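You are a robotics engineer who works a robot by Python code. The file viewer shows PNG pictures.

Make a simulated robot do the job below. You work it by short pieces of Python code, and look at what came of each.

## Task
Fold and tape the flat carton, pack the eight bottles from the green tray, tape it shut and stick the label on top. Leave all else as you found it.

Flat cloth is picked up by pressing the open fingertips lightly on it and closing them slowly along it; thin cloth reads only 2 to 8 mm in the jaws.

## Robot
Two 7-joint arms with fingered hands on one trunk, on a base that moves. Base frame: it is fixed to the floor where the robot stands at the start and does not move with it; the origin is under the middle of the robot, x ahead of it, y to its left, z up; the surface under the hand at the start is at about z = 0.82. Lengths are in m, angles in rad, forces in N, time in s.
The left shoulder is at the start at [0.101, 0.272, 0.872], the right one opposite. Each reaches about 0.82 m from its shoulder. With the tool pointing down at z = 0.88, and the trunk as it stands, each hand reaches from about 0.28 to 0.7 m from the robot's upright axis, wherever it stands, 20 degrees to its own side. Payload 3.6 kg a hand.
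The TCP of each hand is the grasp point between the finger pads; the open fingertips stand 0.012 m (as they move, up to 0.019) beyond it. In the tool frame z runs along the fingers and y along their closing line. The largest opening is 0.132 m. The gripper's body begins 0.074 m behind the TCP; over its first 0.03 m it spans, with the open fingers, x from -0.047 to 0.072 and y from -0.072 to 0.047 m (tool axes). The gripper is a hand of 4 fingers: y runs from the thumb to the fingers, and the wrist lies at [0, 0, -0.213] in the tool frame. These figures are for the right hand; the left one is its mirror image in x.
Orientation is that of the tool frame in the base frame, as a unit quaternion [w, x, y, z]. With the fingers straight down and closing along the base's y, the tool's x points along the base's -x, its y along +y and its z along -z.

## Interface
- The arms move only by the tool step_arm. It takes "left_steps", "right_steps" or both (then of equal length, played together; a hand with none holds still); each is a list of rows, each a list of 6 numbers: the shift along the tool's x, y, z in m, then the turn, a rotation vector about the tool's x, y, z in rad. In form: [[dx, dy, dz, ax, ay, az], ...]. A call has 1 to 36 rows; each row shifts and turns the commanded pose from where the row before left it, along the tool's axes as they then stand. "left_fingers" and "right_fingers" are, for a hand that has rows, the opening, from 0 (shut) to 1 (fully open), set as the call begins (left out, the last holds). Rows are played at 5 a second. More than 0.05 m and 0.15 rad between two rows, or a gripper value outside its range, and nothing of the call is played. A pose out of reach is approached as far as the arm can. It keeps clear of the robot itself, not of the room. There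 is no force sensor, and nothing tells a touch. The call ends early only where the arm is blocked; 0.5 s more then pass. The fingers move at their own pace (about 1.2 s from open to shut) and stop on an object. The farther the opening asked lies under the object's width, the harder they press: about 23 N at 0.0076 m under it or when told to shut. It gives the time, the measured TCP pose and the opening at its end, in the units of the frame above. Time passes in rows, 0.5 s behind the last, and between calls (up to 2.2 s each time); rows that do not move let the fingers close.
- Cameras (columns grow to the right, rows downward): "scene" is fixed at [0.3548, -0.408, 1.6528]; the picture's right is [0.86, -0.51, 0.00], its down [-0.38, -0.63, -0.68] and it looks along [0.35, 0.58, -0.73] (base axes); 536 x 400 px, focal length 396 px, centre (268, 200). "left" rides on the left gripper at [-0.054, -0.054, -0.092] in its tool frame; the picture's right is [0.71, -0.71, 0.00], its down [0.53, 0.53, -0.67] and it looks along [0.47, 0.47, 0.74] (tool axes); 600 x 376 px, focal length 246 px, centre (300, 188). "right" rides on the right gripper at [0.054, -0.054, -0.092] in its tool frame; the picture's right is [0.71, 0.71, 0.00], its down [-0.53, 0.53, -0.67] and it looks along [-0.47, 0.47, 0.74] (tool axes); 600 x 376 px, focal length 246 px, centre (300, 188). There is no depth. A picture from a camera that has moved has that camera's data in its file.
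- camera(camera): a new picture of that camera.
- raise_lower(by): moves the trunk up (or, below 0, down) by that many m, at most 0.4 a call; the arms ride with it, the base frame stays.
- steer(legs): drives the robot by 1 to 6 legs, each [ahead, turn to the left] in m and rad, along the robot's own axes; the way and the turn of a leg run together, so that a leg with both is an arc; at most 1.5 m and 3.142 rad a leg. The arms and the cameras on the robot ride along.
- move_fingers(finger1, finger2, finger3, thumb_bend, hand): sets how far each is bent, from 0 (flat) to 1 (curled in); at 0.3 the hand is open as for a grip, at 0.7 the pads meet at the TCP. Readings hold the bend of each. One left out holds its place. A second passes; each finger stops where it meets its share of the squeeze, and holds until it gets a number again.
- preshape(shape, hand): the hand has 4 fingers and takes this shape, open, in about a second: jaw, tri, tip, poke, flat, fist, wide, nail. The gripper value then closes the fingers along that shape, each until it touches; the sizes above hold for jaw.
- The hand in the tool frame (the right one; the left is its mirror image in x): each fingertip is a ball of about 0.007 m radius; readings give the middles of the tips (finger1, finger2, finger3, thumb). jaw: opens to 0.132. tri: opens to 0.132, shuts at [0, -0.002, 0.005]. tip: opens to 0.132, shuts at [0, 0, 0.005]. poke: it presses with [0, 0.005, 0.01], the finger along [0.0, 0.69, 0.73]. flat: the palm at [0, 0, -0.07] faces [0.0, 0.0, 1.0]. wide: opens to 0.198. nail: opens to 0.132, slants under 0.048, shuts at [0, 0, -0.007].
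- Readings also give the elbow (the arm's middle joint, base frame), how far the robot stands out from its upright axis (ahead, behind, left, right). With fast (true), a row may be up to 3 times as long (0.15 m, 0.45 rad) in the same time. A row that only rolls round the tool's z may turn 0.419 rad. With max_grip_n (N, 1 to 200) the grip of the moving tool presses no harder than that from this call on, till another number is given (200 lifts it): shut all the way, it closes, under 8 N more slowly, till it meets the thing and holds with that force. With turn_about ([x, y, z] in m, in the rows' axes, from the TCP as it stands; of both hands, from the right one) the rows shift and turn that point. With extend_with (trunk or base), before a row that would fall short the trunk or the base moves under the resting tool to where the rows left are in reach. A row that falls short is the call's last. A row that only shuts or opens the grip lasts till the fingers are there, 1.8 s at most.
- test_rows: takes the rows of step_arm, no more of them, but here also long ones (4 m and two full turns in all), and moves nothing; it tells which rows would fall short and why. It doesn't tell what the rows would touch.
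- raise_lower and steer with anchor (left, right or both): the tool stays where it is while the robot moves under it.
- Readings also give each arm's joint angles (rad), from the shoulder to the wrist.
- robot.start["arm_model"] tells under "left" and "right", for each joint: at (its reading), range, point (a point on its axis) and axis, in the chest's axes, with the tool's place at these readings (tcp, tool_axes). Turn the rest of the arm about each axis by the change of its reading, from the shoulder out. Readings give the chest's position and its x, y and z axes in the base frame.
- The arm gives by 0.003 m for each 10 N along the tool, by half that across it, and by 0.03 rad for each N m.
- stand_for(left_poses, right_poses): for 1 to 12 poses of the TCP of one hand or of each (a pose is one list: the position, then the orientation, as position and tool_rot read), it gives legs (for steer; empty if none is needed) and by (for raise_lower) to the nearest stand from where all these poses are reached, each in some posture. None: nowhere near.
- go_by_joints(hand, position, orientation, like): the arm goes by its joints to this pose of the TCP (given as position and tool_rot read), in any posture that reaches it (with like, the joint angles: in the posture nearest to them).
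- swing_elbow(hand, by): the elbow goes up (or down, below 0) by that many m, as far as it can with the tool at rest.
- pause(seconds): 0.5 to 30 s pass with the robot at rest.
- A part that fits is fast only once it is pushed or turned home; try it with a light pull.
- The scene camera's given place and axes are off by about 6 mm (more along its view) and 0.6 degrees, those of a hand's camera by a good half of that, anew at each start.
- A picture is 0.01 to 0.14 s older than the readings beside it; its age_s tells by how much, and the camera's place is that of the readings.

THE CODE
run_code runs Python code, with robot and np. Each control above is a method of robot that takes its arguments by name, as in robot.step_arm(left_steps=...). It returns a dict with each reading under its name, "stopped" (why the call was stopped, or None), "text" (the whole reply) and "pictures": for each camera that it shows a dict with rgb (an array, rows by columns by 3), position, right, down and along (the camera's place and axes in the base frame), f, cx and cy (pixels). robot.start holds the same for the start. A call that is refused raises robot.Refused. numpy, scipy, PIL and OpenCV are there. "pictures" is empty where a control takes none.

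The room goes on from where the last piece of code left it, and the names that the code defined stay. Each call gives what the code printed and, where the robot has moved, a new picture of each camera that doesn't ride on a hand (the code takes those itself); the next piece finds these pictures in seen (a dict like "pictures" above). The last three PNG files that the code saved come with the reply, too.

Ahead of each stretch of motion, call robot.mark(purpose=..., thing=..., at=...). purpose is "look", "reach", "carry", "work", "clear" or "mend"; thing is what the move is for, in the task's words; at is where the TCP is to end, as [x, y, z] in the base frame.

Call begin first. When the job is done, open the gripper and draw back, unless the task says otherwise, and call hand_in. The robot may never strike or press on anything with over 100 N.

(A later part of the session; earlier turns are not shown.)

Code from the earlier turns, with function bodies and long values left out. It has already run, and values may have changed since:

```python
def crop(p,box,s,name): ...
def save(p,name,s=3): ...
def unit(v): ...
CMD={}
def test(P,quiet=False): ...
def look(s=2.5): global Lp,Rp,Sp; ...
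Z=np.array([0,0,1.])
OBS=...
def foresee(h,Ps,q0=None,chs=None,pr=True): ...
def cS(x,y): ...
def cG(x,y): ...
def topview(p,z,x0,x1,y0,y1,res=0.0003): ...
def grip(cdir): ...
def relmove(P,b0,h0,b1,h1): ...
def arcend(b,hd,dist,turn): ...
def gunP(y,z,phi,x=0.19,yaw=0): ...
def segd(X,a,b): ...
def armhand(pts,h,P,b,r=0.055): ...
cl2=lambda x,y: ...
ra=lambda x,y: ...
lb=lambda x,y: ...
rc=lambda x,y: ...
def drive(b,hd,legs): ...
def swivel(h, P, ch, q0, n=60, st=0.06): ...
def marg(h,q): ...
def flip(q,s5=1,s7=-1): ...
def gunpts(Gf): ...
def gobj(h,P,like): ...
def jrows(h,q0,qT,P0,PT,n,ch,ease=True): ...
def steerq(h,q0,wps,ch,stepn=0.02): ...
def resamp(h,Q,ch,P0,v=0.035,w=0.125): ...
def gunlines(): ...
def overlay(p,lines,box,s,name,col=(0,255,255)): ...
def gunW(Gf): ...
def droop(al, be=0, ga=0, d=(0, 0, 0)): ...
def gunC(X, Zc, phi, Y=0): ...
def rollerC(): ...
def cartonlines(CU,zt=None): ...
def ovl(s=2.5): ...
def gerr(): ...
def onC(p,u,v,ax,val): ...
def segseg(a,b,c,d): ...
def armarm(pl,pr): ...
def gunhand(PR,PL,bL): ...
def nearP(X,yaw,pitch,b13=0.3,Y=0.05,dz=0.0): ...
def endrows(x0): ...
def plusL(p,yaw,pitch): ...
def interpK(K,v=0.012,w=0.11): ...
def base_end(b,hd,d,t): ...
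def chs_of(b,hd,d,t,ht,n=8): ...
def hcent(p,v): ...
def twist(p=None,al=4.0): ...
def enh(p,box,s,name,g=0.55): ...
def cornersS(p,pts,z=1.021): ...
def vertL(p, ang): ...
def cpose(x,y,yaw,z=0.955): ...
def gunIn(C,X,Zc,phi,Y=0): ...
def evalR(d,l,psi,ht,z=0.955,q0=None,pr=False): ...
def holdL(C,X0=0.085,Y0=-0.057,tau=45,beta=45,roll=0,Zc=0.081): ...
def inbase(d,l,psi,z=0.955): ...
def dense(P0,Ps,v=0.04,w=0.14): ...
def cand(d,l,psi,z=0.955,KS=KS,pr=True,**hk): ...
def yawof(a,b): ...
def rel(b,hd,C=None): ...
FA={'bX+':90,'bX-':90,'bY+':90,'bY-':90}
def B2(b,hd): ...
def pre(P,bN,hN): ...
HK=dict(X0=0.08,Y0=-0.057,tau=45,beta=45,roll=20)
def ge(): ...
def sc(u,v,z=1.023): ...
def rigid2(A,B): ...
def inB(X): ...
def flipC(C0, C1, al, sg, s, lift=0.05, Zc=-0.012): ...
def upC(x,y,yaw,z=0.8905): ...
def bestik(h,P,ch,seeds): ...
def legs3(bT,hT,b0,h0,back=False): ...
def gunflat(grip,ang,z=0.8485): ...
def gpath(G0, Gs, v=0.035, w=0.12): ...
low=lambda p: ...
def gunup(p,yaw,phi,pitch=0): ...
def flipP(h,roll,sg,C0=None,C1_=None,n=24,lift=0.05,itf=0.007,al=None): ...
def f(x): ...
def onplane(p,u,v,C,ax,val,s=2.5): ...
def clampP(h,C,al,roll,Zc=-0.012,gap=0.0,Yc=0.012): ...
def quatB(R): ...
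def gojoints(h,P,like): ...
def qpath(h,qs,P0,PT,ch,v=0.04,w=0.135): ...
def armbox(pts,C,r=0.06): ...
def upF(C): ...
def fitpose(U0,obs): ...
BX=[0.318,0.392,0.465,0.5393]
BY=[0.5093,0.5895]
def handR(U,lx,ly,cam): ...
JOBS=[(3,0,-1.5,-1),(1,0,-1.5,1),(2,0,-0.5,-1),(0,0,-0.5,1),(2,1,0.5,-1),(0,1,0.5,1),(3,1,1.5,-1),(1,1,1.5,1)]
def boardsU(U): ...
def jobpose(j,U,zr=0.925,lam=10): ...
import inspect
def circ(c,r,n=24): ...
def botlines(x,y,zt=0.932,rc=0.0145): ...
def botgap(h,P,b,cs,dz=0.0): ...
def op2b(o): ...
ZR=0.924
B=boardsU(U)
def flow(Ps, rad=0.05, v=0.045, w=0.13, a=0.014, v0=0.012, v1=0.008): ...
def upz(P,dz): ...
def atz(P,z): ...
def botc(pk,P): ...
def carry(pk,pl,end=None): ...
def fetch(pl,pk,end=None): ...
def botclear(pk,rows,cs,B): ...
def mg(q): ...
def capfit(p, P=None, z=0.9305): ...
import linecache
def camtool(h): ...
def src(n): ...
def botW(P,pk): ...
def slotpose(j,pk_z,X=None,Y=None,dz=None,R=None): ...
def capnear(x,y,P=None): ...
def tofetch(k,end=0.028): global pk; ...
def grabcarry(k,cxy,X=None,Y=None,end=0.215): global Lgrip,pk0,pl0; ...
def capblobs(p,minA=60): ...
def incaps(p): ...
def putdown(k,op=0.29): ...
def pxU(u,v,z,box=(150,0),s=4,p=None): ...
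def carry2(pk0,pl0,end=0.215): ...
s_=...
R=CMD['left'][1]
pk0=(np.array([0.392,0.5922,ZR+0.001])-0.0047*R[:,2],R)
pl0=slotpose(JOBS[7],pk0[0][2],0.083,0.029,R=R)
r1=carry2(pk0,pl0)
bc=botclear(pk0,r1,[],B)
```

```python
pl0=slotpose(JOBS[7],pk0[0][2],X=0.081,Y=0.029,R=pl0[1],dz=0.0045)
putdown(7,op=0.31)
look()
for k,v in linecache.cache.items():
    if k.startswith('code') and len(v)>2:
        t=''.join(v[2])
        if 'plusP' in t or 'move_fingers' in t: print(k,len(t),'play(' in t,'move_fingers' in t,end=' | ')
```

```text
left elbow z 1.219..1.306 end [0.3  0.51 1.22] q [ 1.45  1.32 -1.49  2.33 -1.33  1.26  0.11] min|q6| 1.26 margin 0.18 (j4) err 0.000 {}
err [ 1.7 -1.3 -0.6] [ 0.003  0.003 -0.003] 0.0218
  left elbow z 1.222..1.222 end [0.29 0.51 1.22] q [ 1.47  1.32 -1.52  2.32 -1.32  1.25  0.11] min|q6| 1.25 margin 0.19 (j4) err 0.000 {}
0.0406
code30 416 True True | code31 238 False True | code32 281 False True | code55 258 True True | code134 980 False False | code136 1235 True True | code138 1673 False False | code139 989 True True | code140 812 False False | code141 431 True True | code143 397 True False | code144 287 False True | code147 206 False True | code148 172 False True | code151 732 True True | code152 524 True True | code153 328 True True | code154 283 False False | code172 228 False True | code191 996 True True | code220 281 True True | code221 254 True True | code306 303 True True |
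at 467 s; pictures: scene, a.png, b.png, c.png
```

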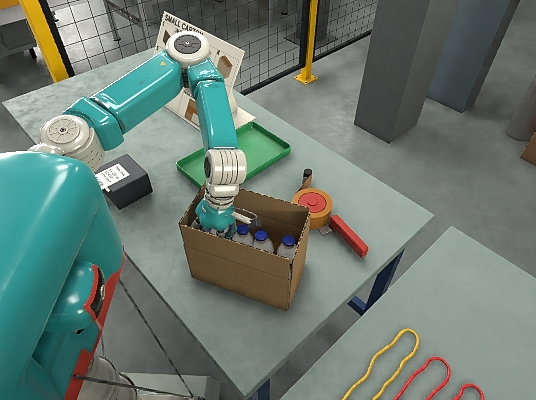

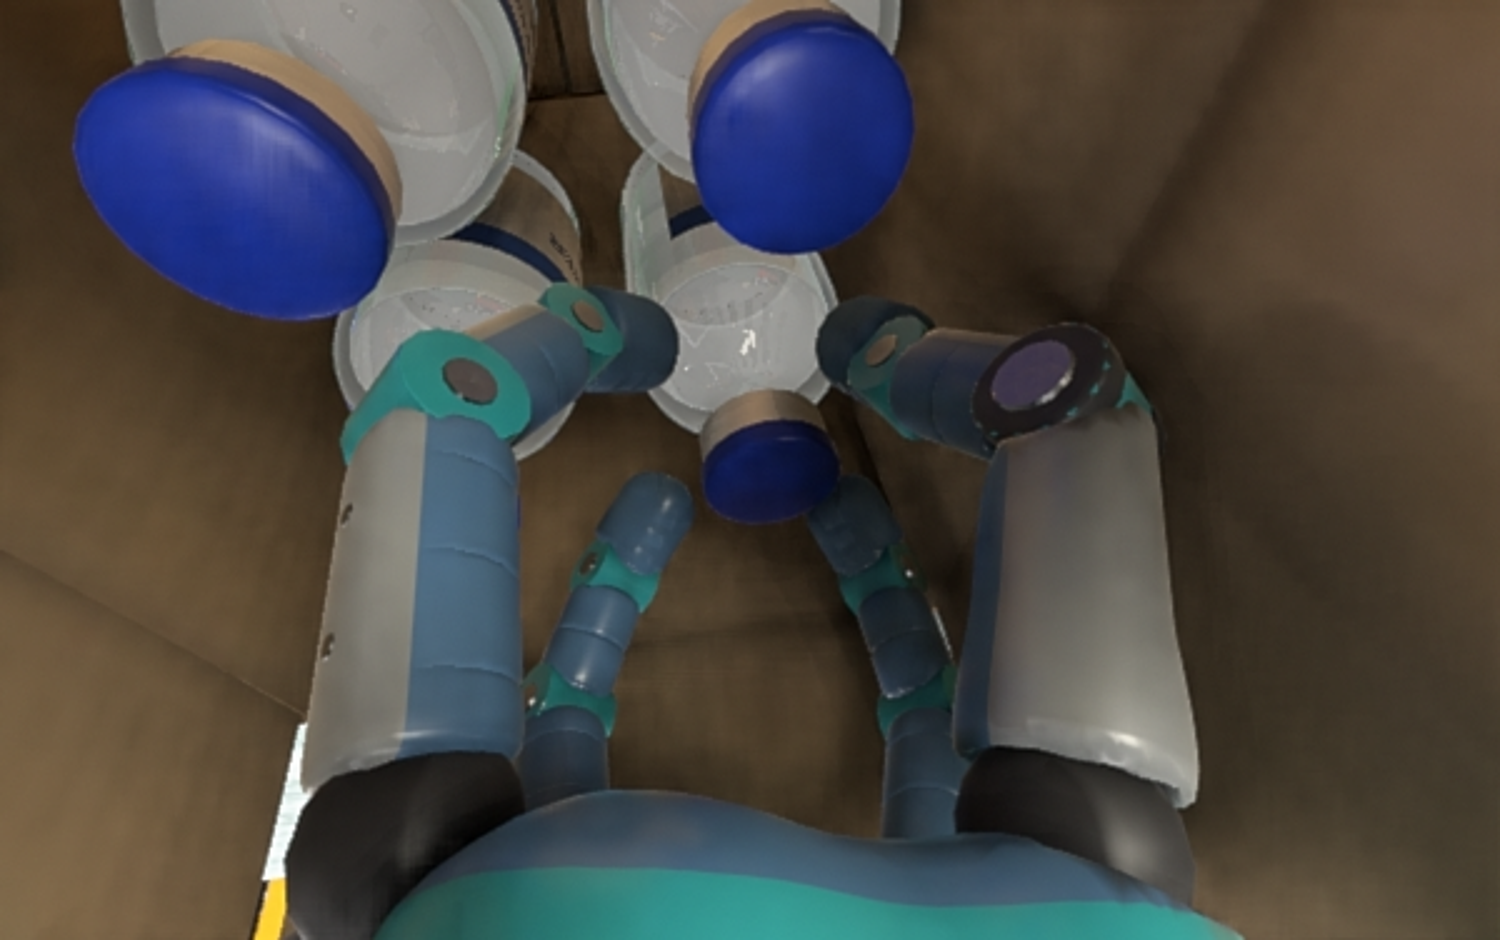

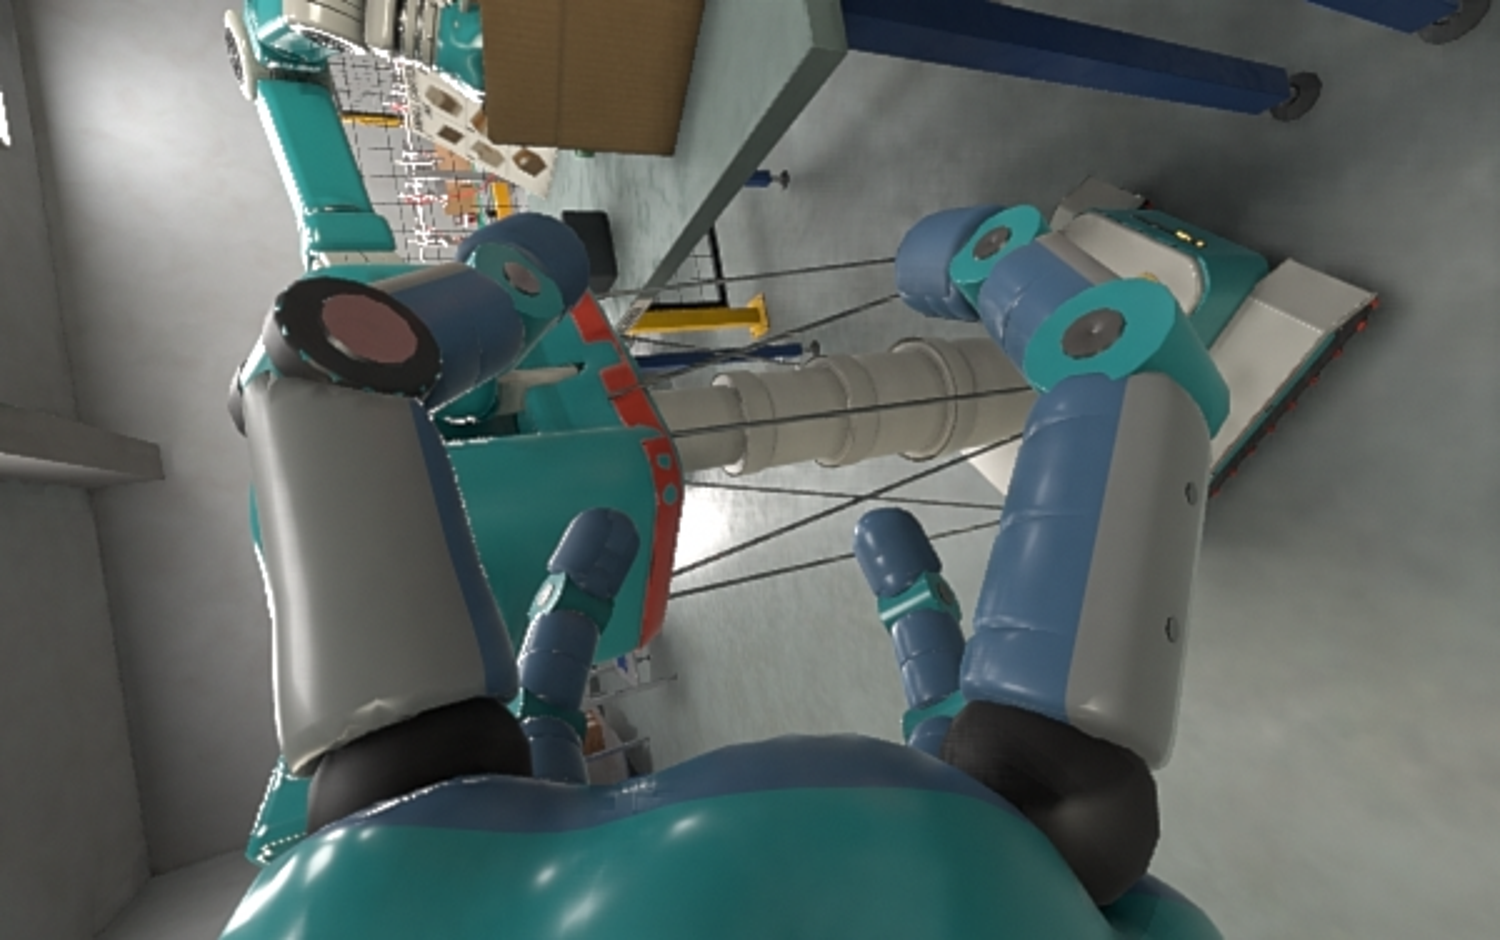

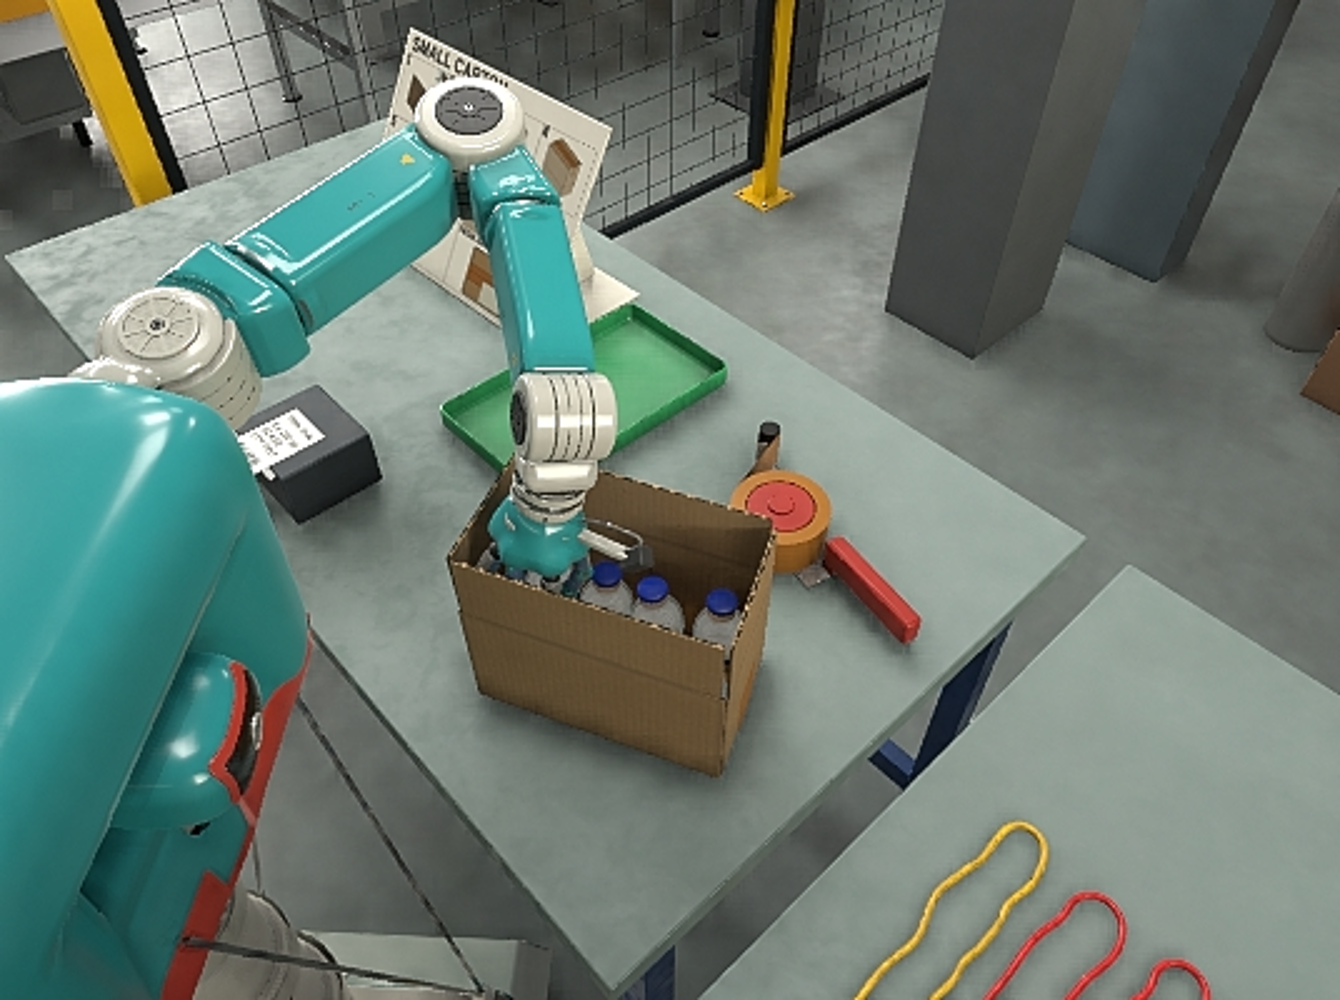

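```python
def fsrc(name):
    out=None
    for k,v in linecache.cache.items():
        if k.startswith('code') and len(v)>2:
            L=v[2]
            for i,l in enumerate(L):
                if l.startswith('def %s('%name):
                    j=i+1
                    while j<len(L) and (L[j].startswith(' ') or L[j].strip()==''): j+=1
                    out=''.join(L[i:j])
    return out
for n in ['boards','cpose','plusL','vertL','holdL','base_end','legs3','pre','rel','cand','chestT','foresee','fs','hh','ik','clear','armarm','armhand','cartonlines']: print(fsrc(n))
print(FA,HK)
```

```text
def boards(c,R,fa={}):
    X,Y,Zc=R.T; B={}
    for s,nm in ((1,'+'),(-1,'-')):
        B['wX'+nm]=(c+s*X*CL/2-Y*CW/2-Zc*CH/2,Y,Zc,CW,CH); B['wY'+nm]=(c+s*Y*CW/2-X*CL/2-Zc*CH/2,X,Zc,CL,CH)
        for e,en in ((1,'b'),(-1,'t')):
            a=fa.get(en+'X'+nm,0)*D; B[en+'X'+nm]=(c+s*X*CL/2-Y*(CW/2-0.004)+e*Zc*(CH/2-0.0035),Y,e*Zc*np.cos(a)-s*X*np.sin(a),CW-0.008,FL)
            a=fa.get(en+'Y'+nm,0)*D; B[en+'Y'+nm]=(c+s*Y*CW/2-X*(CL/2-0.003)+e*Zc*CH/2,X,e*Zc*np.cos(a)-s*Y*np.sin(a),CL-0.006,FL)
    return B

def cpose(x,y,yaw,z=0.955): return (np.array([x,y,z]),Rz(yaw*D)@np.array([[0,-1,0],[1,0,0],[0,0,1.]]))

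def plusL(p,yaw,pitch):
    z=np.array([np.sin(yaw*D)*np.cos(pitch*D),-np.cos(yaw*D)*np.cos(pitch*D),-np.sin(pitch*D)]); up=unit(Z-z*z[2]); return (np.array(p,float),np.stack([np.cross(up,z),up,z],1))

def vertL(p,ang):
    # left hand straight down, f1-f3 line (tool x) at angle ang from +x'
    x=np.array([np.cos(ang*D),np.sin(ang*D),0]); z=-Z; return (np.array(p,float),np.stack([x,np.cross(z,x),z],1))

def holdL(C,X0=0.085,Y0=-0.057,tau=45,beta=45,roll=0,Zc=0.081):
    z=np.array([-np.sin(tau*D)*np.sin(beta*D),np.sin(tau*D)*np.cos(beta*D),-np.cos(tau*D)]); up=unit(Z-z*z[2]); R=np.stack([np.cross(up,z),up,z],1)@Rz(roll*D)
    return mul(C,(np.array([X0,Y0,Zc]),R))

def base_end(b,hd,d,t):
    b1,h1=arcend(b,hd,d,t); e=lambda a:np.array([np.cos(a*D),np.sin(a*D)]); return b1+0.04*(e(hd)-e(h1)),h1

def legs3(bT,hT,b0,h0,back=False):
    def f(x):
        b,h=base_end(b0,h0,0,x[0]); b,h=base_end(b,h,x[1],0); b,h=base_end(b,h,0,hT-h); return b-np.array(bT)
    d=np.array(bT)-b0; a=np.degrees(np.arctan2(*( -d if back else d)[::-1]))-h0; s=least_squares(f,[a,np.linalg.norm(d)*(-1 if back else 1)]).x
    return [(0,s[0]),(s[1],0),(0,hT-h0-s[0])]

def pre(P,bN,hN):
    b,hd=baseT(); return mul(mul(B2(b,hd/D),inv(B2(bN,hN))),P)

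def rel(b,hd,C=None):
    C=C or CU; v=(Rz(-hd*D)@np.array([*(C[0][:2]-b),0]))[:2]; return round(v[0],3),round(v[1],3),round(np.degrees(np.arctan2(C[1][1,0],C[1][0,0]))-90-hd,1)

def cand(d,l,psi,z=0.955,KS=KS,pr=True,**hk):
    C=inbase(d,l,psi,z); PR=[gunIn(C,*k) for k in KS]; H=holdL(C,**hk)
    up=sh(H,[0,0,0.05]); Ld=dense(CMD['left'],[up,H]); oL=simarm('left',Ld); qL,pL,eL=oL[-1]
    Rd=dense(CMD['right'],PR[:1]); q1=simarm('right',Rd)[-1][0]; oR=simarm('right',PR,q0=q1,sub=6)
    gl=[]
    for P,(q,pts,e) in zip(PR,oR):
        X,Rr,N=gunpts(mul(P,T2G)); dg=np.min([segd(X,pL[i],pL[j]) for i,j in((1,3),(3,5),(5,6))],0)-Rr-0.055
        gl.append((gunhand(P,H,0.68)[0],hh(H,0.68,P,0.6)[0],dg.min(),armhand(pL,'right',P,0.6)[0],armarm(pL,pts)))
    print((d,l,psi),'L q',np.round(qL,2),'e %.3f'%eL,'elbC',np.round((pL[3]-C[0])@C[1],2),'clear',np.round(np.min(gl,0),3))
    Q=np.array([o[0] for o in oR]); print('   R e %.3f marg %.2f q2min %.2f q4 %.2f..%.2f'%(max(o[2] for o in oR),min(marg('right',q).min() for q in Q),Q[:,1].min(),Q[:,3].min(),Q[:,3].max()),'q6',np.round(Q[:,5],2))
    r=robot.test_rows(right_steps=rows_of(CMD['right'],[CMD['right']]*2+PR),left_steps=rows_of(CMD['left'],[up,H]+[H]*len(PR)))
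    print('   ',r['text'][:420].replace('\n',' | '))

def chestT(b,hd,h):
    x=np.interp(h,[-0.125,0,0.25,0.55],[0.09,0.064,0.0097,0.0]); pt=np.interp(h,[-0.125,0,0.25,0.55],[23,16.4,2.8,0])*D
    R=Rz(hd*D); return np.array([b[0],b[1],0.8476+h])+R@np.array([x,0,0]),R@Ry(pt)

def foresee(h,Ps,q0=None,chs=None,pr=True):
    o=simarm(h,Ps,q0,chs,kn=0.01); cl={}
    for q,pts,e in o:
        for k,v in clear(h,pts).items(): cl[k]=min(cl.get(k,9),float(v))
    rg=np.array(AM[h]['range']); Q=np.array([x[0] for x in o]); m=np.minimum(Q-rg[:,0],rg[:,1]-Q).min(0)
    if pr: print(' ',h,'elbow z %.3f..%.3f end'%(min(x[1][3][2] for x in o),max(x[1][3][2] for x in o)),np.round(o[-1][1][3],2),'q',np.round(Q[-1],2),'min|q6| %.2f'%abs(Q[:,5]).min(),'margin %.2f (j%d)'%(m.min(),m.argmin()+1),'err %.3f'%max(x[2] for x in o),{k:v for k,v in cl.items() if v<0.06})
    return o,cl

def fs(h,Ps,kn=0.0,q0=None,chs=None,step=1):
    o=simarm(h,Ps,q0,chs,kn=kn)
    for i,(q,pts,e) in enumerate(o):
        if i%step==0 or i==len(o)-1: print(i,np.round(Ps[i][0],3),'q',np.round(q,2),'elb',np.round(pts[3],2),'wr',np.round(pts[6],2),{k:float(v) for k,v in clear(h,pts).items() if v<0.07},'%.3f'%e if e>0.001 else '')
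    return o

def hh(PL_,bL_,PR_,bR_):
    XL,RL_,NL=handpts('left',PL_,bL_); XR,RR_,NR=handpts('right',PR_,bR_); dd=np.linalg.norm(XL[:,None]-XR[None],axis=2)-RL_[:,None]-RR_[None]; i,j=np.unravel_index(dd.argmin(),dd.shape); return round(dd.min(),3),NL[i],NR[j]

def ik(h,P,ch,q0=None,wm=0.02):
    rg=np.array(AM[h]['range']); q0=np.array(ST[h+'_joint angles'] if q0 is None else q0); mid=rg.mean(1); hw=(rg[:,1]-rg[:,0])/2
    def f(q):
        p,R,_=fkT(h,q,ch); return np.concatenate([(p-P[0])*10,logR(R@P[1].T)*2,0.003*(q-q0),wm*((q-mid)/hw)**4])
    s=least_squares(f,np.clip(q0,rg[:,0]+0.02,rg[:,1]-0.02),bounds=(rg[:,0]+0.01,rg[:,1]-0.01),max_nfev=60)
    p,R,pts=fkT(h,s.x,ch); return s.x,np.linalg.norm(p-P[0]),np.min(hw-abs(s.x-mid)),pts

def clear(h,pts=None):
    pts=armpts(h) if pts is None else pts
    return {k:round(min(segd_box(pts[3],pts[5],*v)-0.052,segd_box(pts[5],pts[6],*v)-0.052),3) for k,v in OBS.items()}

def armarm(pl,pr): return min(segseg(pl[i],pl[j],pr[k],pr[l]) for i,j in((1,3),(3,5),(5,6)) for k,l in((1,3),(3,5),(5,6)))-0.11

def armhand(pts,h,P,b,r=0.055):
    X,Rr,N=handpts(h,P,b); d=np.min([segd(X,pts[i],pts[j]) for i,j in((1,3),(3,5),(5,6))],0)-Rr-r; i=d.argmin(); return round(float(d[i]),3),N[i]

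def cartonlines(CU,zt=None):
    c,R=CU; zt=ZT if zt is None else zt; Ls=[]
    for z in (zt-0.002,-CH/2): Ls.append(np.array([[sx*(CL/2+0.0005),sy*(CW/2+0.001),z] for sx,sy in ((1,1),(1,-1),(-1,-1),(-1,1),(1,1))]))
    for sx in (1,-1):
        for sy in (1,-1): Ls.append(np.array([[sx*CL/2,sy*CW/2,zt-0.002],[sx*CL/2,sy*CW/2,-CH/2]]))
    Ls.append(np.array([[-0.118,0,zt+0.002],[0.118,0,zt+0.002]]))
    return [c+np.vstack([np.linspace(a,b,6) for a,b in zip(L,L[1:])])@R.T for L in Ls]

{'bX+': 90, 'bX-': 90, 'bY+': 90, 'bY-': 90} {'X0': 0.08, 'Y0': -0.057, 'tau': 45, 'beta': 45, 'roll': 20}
at 467 s; pictures: none, as the robot has not moved
```

```python
print(fsrc('plusP')); print(fsrc('fj')); print(OBS)
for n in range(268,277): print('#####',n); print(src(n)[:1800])
```

```text
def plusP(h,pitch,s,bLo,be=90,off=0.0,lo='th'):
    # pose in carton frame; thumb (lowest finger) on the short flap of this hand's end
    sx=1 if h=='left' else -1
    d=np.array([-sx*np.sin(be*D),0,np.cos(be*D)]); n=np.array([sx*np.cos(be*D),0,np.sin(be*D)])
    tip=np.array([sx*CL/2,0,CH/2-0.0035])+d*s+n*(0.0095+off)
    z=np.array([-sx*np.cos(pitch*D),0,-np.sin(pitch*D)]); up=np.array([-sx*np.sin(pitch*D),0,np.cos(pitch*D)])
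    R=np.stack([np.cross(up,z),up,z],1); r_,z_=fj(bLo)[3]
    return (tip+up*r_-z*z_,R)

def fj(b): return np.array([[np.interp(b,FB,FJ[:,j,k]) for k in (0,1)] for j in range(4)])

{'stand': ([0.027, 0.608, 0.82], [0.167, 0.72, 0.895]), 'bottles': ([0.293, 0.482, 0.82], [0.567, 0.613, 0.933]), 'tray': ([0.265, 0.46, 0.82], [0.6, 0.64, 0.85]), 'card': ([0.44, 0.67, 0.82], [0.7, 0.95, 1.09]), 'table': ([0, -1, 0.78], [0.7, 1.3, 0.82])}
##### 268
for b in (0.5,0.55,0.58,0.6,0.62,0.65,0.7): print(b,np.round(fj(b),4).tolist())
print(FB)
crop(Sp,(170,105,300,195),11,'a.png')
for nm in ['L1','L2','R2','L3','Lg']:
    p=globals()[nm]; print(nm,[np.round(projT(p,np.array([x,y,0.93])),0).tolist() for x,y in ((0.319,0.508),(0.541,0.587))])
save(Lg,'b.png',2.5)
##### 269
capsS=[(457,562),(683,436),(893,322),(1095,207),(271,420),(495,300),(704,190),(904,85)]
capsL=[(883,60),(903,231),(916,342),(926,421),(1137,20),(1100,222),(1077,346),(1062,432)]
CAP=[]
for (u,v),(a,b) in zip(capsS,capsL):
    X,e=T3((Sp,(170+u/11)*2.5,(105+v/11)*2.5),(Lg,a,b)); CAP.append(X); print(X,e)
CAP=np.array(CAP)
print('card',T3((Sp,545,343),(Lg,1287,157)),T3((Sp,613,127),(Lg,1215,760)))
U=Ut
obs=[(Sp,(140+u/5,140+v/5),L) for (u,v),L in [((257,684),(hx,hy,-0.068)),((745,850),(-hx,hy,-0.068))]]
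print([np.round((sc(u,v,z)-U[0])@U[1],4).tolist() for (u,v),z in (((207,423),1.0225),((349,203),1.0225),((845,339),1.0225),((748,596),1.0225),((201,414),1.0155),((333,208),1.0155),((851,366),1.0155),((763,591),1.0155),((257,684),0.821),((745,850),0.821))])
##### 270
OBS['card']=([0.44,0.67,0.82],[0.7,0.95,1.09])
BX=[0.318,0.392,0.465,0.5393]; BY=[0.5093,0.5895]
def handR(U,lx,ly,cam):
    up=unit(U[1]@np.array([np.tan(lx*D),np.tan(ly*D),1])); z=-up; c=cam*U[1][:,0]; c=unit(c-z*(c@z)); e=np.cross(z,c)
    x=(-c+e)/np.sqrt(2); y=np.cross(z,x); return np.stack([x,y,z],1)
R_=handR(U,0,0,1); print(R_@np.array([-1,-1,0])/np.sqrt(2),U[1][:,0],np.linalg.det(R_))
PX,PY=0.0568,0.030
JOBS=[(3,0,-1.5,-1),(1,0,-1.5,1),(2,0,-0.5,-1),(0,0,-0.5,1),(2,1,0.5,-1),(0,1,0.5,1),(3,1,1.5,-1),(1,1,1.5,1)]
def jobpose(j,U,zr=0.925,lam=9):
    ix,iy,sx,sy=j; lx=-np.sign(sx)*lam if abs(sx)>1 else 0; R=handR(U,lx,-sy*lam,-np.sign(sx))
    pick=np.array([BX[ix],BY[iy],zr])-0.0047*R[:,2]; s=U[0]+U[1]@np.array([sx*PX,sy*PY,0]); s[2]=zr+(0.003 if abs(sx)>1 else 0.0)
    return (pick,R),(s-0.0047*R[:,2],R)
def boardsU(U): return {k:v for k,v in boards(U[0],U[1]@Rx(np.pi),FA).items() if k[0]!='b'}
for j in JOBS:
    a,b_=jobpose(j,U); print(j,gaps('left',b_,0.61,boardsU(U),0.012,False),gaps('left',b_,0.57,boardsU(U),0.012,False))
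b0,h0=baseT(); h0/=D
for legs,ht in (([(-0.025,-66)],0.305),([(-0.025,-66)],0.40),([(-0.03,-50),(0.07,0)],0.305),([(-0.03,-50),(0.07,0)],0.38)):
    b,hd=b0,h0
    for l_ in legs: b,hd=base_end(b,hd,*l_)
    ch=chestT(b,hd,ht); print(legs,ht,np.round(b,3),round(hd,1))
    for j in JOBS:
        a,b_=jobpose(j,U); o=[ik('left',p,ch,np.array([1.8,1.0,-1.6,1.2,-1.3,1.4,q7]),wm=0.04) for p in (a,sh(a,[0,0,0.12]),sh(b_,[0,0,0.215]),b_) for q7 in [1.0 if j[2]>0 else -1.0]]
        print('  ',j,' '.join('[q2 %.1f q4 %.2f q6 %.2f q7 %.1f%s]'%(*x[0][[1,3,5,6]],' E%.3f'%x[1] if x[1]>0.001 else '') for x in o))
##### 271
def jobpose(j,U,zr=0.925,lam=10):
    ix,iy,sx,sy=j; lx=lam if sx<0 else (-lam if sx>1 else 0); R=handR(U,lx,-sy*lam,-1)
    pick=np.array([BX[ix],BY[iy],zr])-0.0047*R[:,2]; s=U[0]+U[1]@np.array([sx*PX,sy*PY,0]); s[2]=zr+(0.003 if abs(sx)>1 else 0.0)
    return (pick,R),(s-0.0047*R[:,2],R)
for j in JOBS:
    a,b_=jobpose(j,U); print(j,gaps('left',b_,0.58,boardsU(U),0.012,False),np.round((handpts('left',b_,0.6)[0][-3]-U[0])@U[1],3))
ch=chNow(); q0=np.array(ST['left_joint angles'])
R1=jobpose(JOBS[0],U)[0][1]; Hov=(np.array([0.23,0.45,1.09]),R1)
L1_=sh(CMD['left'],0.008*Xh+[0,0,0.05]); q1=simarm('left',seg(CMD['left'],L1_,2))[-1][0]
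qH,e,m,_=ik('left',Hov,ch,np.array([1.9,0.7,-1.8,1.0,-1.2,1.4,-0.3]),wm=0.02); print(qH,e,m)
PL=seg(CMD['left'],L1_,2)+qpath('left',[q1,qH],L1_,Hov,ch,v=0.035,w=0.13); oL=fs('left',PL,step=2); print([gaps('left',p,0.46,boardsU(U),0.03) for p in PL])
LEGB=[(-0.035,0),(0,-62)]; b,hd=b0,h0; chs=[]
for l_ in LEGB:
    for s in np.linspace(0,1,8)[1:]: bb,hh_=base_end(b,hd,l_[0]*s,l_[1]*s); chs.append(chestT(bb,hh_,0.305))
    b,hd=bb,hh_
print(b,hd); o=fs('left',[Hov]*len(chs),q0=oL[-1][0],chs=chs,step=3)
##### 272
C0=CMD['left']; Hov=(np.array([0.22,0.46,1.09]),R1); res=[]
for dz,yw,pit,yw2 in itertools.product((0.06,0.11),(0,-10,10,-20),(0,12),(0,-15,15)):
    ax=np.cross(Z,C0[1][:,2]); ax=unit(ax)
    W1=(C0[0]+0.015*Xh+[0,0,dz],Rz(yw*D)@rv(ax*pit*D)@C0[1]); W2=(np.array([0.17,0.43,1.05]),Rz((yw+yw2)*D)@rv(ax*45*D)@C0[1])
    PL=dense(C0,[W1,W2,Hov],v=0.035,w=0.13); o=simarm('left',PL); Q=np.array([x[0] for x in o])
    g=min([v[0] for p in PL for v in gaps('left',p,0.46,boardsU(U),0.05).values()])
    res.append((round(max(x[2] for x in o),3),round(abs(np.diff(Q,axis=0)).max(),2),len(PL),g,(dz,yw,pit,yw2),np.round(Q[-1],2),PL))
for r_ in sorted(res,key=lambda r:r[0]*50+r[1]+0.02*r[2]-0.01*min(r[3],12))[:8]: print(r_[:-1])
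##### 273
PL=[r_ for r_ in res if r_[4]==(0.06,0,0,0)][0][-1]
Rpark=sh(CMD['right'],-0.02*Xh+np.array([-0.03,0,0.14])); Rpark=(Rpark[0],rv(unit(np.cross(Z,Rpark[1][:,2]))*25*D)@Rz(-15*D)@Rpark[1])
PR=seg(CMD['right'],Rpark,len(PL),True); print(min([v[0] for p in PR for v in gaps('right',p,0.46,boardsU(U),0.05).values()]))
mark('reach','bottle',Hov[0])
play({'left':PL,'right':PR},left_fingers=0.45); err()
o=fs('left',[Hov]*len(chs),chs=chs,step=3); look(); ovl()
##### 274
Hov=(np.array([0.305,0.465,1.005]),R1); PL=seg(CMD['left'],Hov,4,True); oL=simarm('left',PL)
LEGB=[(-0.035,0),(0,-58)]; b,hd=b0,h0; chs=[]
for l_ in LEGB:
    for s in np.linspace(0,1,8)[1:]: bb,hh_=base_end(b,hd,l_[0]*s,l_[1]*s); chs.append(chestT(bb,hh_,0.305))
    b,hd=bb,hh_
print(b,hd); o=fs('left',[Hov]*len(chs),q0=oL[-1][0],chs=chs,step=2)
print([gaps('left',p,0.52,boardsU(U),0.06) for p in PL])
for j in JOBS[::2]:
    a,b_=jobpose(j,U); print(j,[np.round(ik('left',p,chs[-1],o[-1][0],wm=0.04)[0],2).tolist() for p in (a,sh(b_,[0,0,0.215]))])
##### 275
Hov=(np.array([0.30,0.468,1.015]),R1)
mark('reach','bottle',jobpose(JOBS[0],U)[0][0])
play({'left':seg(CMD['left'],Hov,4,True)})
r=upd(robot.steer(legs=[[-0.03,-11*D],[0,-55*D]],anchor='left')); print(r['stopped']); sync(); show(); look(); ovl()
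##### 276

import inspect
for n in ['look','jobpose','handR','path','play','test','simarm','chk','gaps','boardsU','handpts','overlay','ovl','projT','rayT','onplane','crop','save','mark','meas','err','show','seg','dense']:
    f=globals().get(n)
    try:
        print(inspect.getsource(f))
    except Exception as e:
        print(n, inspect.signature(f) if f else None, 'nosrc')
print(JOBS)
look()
at 467 s; pictures: none, as the robot has not moved
```

```python
out=''
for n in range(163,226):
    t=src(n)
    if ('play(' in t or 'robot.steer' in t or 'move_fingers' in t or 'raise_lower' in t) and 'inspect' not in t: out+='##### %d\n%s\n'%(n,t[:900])
print(len(out)); print(out[:15500])
```

```text
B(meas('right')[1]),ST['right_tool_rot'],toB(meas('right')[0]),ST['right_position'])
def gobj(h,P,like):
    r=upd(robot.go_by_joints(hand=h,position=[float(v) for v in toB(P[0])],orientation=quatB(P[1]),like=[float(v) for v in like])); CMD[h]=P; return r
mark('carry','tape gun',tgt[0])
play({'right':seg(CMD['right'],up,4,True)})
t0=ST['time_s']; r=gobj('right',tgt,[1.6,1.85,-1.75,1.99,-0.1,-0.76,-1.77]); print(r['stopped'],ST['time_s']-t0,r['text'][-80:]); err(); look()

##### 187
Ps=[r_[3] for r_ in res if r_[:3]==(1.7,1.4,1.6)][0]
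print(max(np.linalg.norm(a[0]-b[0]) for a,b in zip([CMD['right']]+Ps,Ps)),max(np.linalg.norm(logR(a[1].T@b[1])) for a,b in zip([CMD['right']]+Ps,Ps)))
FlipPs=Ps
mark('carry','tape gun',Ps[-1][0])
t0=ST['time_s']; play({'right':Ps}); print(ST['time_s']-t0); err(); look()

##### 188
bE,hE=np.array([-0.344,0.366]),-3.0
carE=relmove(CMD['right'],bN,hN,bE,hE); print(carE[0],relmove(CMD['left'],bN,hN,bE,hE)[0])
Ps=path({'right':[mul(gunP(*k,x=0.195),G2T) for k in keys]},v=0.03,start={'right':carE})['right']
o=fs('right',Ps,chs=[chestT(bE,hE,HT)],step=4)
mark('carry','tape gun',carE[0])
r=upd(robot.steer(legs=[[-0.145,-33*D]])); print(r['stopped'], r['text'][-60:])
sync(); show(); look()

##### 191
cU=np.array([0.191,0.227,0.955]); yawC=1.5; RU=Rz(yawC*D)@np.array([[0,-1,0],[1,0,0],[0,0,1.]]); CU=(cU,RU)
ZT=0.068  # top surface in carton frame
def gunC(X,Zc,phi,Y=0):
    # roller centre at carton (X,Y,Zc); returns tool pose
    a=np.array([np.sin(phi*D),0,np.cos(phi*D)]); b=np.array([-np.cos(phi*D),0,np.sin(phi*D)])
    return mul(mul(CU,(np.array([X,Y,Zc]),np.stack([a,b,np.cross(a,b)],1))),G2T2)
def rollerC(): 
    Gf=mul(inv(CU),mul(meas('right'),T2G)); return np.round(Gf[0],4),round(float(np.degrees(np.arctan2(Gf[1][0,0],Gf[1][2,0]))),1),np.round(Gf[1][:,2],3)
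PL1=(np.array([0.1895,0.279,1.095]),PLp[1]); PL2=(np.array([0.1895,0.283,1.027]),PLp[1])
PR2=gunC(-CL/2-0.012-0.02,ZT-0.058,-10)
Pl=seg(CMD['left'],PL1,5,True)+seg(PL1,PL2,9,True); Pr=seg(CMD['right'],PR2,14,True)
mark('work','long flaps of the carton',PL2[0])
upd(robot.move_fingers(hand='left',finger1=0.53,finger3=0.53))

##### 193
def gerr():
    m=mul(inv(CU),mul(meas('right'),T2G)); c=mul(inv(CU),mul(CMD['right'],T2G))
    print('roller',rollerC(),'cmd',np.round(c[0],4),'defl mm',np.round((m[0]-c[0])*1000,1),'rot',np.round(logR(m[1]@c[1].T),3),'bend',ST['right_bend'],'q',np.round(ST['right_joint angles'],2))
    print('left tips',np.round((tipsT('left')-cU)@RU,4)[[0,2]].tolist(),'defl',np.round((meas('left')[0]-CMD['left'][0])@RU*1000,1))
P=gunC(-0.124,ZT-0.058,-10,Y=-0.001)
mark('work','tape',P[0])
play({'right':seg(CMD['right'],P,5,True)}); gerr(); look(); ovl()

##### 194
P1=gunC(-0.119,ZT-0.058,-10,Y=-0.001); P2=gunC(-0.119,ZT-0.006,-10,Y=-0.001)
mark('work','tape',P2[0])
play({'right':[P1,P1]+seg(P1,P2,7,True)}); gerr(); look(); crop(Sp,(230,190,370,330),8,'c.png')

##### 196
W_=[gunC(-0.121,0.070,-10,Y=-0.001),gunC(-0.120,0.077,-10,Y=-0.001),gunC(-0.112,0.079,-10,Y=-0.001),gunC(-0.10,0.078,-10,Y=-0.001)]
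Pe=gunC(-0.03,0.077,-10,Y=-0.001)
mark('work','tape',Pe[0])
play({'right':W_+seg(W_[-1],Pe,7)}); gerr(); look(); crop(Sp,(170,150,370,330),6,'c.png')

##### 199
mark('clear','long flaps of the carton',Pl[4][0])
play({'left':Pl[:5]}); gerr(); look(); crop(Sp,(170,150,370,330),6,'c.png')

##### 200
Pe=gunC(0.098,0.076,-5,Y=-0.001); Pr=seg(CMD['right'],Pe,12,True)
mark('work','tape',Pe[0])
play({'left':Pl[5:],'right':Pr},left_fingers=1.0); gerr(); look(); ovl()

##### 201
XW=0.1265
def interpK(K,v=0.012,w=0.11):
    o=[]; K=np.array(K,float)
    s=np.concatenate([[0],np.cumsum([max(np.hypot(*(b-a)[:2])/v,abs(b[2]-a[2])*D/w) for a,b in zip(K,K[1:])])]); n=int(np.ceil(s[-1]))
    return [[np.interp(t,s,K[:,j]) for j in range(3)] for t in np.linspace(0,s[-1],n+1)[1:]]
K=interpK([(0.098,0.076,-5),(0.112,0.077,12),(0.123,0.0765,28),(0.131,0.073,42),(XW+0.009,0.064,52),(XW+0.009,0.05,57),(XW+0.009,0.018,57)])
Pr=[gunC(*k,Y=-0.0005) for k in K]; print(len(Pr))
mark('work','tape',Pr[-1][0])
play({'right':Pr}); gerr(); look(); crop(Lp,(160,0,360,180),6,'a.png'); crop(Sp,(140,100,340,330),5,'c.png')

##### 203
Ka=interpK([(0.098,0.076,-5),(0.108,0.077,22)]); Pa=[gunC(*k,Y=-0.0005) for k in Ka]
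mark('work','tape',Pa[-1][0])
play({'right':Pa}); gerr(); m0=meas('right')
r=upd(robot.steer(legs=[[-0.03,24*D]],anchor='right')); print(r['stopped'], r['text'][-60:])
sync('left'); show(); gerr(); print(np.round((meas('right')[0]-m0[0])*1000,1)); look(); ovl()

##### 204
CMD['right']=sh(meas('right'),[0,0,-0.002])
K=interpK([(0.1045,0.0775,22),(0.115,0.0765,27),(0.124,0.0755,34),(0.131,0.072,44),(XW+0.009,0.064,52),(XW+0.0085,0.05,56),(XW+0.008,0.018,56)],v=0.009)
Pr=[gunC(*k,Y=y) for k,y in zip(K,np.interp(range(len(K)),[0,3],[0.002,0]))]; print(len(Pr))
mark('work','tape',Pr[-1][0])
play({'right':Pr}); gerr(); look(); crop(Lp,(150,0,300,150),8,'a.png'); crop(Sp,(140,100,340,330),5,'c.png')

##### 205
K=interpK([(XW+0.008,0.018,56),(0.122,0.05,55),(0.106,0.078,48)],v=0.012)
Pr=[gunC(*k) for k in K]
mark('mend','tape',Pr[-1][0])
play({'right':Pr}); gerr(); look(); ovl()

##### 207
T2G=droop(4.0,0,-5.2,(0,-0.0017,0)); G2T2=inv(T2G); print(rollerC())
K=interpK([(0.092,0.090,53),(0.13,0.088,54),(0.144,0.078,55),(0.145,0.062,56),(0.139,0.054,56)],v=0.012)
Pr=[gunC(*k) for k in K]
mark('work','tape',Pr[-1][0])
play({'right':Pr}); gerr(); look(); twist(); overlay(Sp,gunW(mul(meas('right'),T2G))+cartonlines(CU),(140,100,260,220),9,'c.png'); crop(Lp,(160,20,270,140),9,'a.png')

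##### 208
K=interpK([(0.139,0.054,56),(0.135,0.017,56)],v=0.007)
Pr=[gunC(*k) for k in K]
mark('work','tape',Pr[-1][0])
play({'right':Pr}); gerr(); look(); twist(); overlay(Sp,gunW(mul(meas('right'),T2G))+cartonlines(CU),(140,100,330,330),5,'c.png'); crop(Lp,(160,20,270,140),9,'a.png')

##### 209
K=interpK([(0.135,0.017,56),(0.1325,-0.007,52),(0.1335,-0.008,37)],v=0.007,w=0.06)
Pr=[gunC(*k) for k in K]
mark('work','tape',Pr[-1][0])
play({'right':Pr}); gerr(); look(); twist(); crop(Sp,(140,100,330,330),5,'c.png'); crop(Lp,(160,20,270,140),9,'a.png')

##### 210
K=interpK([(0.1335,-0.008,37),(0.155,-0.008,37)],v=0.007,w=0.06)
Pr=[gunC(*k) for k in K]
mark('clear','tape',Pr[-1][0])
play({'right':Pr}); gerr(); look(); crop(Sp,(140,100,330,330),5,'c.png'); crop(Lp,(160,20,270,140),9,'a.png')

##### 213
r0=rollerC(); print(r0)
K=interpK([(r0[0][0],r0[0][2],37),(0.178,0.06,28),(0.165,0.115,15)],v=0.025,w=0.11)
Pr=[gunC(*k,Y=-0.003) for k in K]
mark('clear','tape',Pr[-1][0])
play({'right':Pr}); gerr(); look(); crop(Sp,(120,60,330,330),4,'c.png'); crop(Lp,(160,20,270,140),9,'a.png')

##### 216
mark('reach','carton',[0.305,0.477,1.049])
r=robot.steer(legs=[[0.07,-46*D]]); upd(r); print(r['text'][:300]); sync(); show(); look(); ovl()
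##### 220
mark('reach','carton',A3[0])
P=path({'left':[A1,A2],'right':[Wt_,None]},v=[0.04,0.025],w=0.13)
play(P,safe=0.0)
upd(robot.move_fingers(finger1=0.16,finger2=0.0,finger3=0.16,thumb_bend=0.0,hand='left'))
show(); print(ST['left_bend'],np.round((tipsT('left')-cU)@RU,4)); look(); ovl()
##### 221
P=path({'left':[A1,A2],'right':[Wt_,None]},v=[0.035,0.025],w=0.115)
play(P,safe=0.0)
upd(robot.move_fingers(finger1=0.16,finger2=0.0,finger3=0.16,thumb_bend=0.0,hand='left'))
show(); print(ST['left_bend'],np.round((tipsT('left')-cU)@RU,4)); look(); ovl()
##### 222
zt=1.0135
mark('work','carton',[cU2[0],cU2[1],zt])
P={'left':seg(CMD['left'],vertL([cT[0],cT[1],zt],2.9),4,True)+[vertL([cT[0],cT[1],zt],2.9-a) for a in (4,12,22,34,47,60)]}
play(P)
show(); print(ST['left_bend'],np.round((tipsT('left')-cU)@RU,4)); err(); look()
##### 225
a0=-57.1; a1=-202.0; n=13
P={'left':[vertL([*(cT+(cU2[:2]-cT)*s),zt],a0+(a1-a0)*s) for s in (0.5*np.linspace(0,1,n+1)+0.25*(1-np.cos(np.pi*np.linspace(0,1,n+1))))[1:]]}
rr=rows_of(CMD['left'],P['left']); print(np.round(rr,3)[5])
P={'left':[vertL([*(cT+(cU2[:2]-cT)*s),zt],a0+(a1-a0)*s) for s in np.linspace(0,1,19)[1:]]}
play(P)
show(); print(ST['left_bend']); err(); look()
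at 467 s; pictures: none, as the robot has not moved
```

```python
out=''
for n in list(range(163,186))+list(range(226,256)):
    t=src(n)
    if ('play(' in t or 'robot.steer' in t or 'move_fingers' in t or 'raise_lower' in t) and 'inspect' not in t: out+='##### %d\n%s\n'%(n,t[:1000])
print(len(out)); print(out[:15800])
```

```text
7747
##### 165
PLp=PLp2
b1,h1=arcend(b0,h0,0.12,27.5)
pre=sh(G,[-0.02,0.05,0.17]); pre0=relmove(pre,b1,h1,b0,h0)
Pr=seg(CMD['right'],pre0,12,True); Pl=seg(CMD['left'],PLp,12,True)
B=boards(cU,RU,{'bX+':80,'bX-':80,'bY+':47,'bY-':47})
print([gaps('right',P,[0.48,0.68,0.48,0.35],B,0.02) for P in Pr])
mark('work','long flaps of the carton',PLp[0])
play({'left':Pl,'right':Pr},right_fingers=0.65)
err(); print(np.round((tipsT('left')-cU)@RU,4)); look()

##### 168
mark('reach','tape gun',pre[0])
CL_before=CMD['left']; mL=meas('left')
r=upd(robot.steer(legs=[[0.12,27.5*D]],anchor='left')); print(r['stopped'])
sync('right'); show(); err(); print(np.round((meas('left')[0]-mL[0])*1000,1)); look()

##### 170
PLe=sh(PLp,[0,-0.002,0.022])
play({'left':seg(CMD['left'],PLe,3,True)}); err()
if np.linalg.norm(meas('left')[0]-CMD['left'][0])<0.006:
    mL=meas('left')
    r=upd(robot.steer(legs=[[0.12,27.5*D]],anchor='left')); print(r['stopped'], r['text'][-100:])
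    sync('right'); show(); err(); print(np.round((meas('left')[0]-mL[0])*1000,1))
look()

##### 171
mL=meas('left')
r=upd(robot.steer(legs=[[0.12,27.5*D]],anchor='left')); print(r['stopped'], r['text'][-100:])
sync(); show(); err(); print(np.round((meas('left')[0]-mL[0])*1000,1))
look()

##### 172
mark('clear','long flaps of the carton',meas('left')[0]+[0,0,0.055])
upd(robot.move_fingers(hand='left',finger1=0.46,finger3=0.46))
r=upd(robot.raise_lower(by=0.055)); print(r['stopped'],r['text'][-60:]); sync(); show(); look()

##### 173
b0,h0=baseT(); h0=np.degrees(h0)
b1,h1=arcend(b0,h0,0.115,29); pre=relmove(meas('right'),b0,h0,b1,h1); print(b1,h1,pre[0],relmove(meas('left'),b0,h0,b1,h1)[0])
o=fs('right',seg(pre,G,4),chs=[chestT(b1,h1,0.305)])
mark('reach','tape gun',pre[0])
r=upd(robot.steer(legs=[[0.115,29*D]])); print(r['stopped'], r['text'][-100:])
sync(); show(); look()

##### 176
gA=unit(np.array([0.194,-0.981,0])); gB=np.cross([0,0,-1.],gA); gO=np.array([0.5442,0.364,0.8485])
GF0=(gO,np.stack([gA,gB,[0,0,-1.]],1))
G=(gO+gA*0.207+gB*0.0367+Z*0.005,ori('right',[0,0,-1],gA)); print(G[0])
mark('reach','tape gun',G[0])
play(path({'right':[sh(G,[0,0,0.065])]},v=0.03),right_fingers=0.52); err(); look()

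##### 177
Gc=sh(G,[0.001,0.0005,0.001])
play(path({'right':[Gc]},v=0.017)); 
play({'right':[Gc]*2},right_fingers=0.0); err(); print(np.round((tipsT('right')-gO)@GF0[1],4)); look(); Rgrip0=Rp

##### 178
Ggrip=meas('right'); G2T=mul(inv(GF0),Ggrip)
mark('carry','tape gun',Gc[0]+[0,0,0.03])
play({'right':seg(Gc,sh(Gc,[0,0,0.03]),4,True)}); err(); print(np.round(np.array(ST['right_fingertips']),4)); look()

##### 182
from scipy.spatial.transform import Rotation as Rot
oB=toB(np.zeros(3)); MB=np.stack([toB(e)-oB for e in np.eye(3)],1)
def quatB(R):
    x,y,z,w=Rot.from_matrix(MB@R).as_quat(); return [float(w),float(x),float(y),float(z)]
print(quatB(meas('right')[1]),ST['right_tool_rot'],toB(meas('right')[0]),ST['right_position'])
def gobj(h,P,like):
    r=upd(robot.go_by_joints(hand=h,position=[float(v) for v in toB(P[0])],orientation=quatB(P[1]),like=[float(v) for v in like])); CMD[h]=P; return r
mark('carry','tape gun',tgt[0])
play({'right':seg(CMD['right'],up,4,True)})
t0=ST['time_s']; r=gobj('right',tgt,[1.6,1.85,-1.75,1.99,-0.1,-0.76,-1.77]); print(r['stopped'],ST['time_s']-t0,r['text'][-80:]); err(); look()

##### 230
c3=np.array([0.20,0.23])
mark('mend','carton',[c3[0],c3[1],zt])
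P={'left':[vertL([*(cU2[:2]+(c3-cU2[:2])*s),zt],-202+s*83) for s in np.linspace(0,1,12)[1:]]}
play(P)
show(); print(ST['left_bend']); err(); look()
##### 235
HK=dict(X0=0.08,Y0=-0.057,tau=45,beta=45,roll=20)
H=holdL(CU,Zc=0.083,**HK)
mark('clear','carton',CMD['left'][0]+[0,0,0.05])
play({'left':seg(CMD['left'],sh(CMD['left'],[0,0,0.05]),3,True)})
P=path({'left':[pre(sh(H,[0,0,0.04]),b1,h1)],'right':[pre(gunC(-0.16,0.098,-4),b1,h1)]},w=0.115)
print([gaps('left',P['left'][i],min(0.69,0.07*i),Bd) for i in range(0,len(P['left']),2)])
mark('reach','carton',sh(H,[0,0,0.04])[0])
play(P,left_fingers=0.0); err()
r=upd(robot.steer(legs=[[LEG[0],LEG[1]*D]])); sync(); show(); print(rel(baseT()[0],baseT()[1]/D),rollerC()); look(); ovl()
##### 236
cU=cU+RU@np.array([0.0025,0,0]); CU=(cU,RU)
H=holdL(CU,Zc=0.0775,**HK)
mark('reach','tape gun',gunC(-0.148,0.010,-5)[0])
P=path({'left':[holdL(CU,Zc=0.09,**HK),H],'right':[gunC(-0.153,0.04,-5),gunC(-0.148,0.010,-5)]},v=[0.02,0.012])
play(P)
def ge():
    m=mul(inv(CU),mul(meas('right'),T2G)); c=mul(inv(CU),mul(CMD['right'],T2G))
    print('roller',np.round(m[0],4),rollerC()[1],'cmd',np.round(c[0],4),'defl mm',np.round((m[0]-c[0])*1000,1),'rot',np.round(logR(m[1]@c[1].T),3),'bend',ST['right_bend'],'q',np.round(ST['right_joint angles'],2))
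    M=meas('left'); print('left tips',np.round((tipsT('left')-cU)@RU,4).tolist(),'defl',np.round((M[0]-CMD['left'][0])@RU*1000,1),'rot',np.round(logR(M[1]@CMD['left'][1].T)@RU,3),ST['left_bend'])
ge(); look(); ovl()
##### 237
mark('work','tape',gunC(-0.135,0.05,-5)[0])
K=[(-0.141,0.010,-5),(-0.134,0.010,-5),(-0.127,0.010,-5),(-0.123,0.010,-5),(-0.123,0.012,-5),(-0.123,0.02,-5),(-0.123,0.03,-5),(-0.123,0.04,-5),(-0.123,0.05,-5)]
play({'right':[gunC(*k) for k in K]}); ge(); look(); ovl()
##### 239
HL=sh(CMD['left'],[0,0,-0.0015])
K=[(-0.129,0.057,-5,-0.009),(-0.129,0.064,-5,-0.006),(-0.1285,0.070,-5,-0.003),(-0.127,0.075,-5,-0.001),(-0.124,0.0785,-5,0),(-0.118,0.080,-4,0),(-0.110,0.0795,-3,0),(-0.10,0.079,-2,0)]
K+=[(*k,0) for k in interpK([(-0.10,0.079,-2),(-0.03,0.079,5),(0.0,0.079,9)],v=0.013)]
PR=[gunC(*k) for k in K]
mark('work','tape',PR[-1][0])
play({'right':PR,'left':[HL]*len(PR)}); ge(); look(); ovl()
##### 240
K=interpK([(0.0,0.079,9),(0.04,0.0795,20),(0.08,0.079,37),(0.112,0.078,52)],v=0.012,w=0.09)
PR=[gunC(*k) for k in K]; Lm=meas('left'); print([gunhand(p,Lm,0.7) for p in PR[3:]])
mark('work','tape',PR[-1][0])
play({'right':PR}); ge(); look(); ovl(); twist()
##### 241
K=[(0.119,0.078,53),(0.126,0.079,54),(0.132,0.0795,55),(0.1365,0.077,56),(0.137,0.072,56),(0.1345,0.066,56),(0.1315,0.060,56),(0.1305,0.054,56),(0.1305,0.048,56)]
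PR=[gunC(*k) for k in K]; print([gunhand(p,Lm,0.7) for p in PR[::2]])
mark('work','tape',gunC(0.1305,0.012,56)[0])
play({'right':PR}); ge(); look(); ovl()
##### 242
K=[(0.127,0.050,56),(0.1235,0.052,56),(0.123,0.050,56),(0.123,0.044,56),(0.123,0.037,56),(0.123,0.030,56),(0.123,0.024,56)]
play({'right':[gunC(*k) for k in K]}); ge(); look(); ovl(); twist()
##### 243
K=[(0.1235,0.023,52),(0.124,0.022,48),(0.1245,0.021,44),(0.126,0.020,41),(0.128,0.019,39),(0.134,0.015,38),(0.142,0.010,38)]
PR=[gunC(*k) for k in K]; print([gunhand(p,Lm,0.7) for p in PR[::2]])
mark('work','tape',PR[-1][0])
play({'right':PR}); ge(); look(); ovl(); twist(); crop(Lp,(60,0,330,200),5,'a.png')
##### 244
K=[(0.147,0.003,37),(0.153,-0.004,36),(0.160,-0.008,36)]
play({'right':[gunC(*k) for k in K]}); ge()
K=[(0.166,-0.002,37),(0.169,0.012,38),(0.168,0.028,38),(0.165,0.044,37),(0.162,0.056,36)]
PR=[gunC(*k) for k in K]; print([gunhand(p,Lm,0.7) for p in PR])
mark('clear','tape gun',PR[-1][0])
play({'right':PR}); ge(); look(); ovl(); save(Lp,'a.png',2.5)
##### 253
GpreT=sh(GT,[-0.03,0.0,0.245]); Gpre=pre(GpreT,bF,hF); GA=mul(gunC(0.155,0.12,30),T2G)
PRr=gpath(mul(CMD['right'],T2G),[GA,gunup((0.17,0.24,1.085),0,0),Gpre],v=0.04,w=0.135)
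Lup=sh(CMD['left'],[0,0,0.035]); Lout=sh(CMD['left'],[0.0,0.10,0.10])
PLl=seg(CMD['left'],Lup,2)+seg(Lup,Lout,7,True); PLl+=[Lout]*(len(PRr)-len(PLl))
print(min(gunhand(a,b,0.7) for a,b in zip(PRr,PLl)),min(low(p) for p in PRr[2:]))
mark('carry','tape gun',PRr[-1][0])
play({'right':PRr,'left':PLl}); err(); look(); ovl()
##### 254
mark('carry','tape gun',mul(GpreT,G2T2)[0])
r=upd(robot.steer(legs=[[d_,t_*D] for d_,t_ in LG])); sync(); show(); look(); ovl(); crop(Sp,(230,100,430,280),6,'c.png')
at 467 s; pictures: none, as the robot has not moved
```

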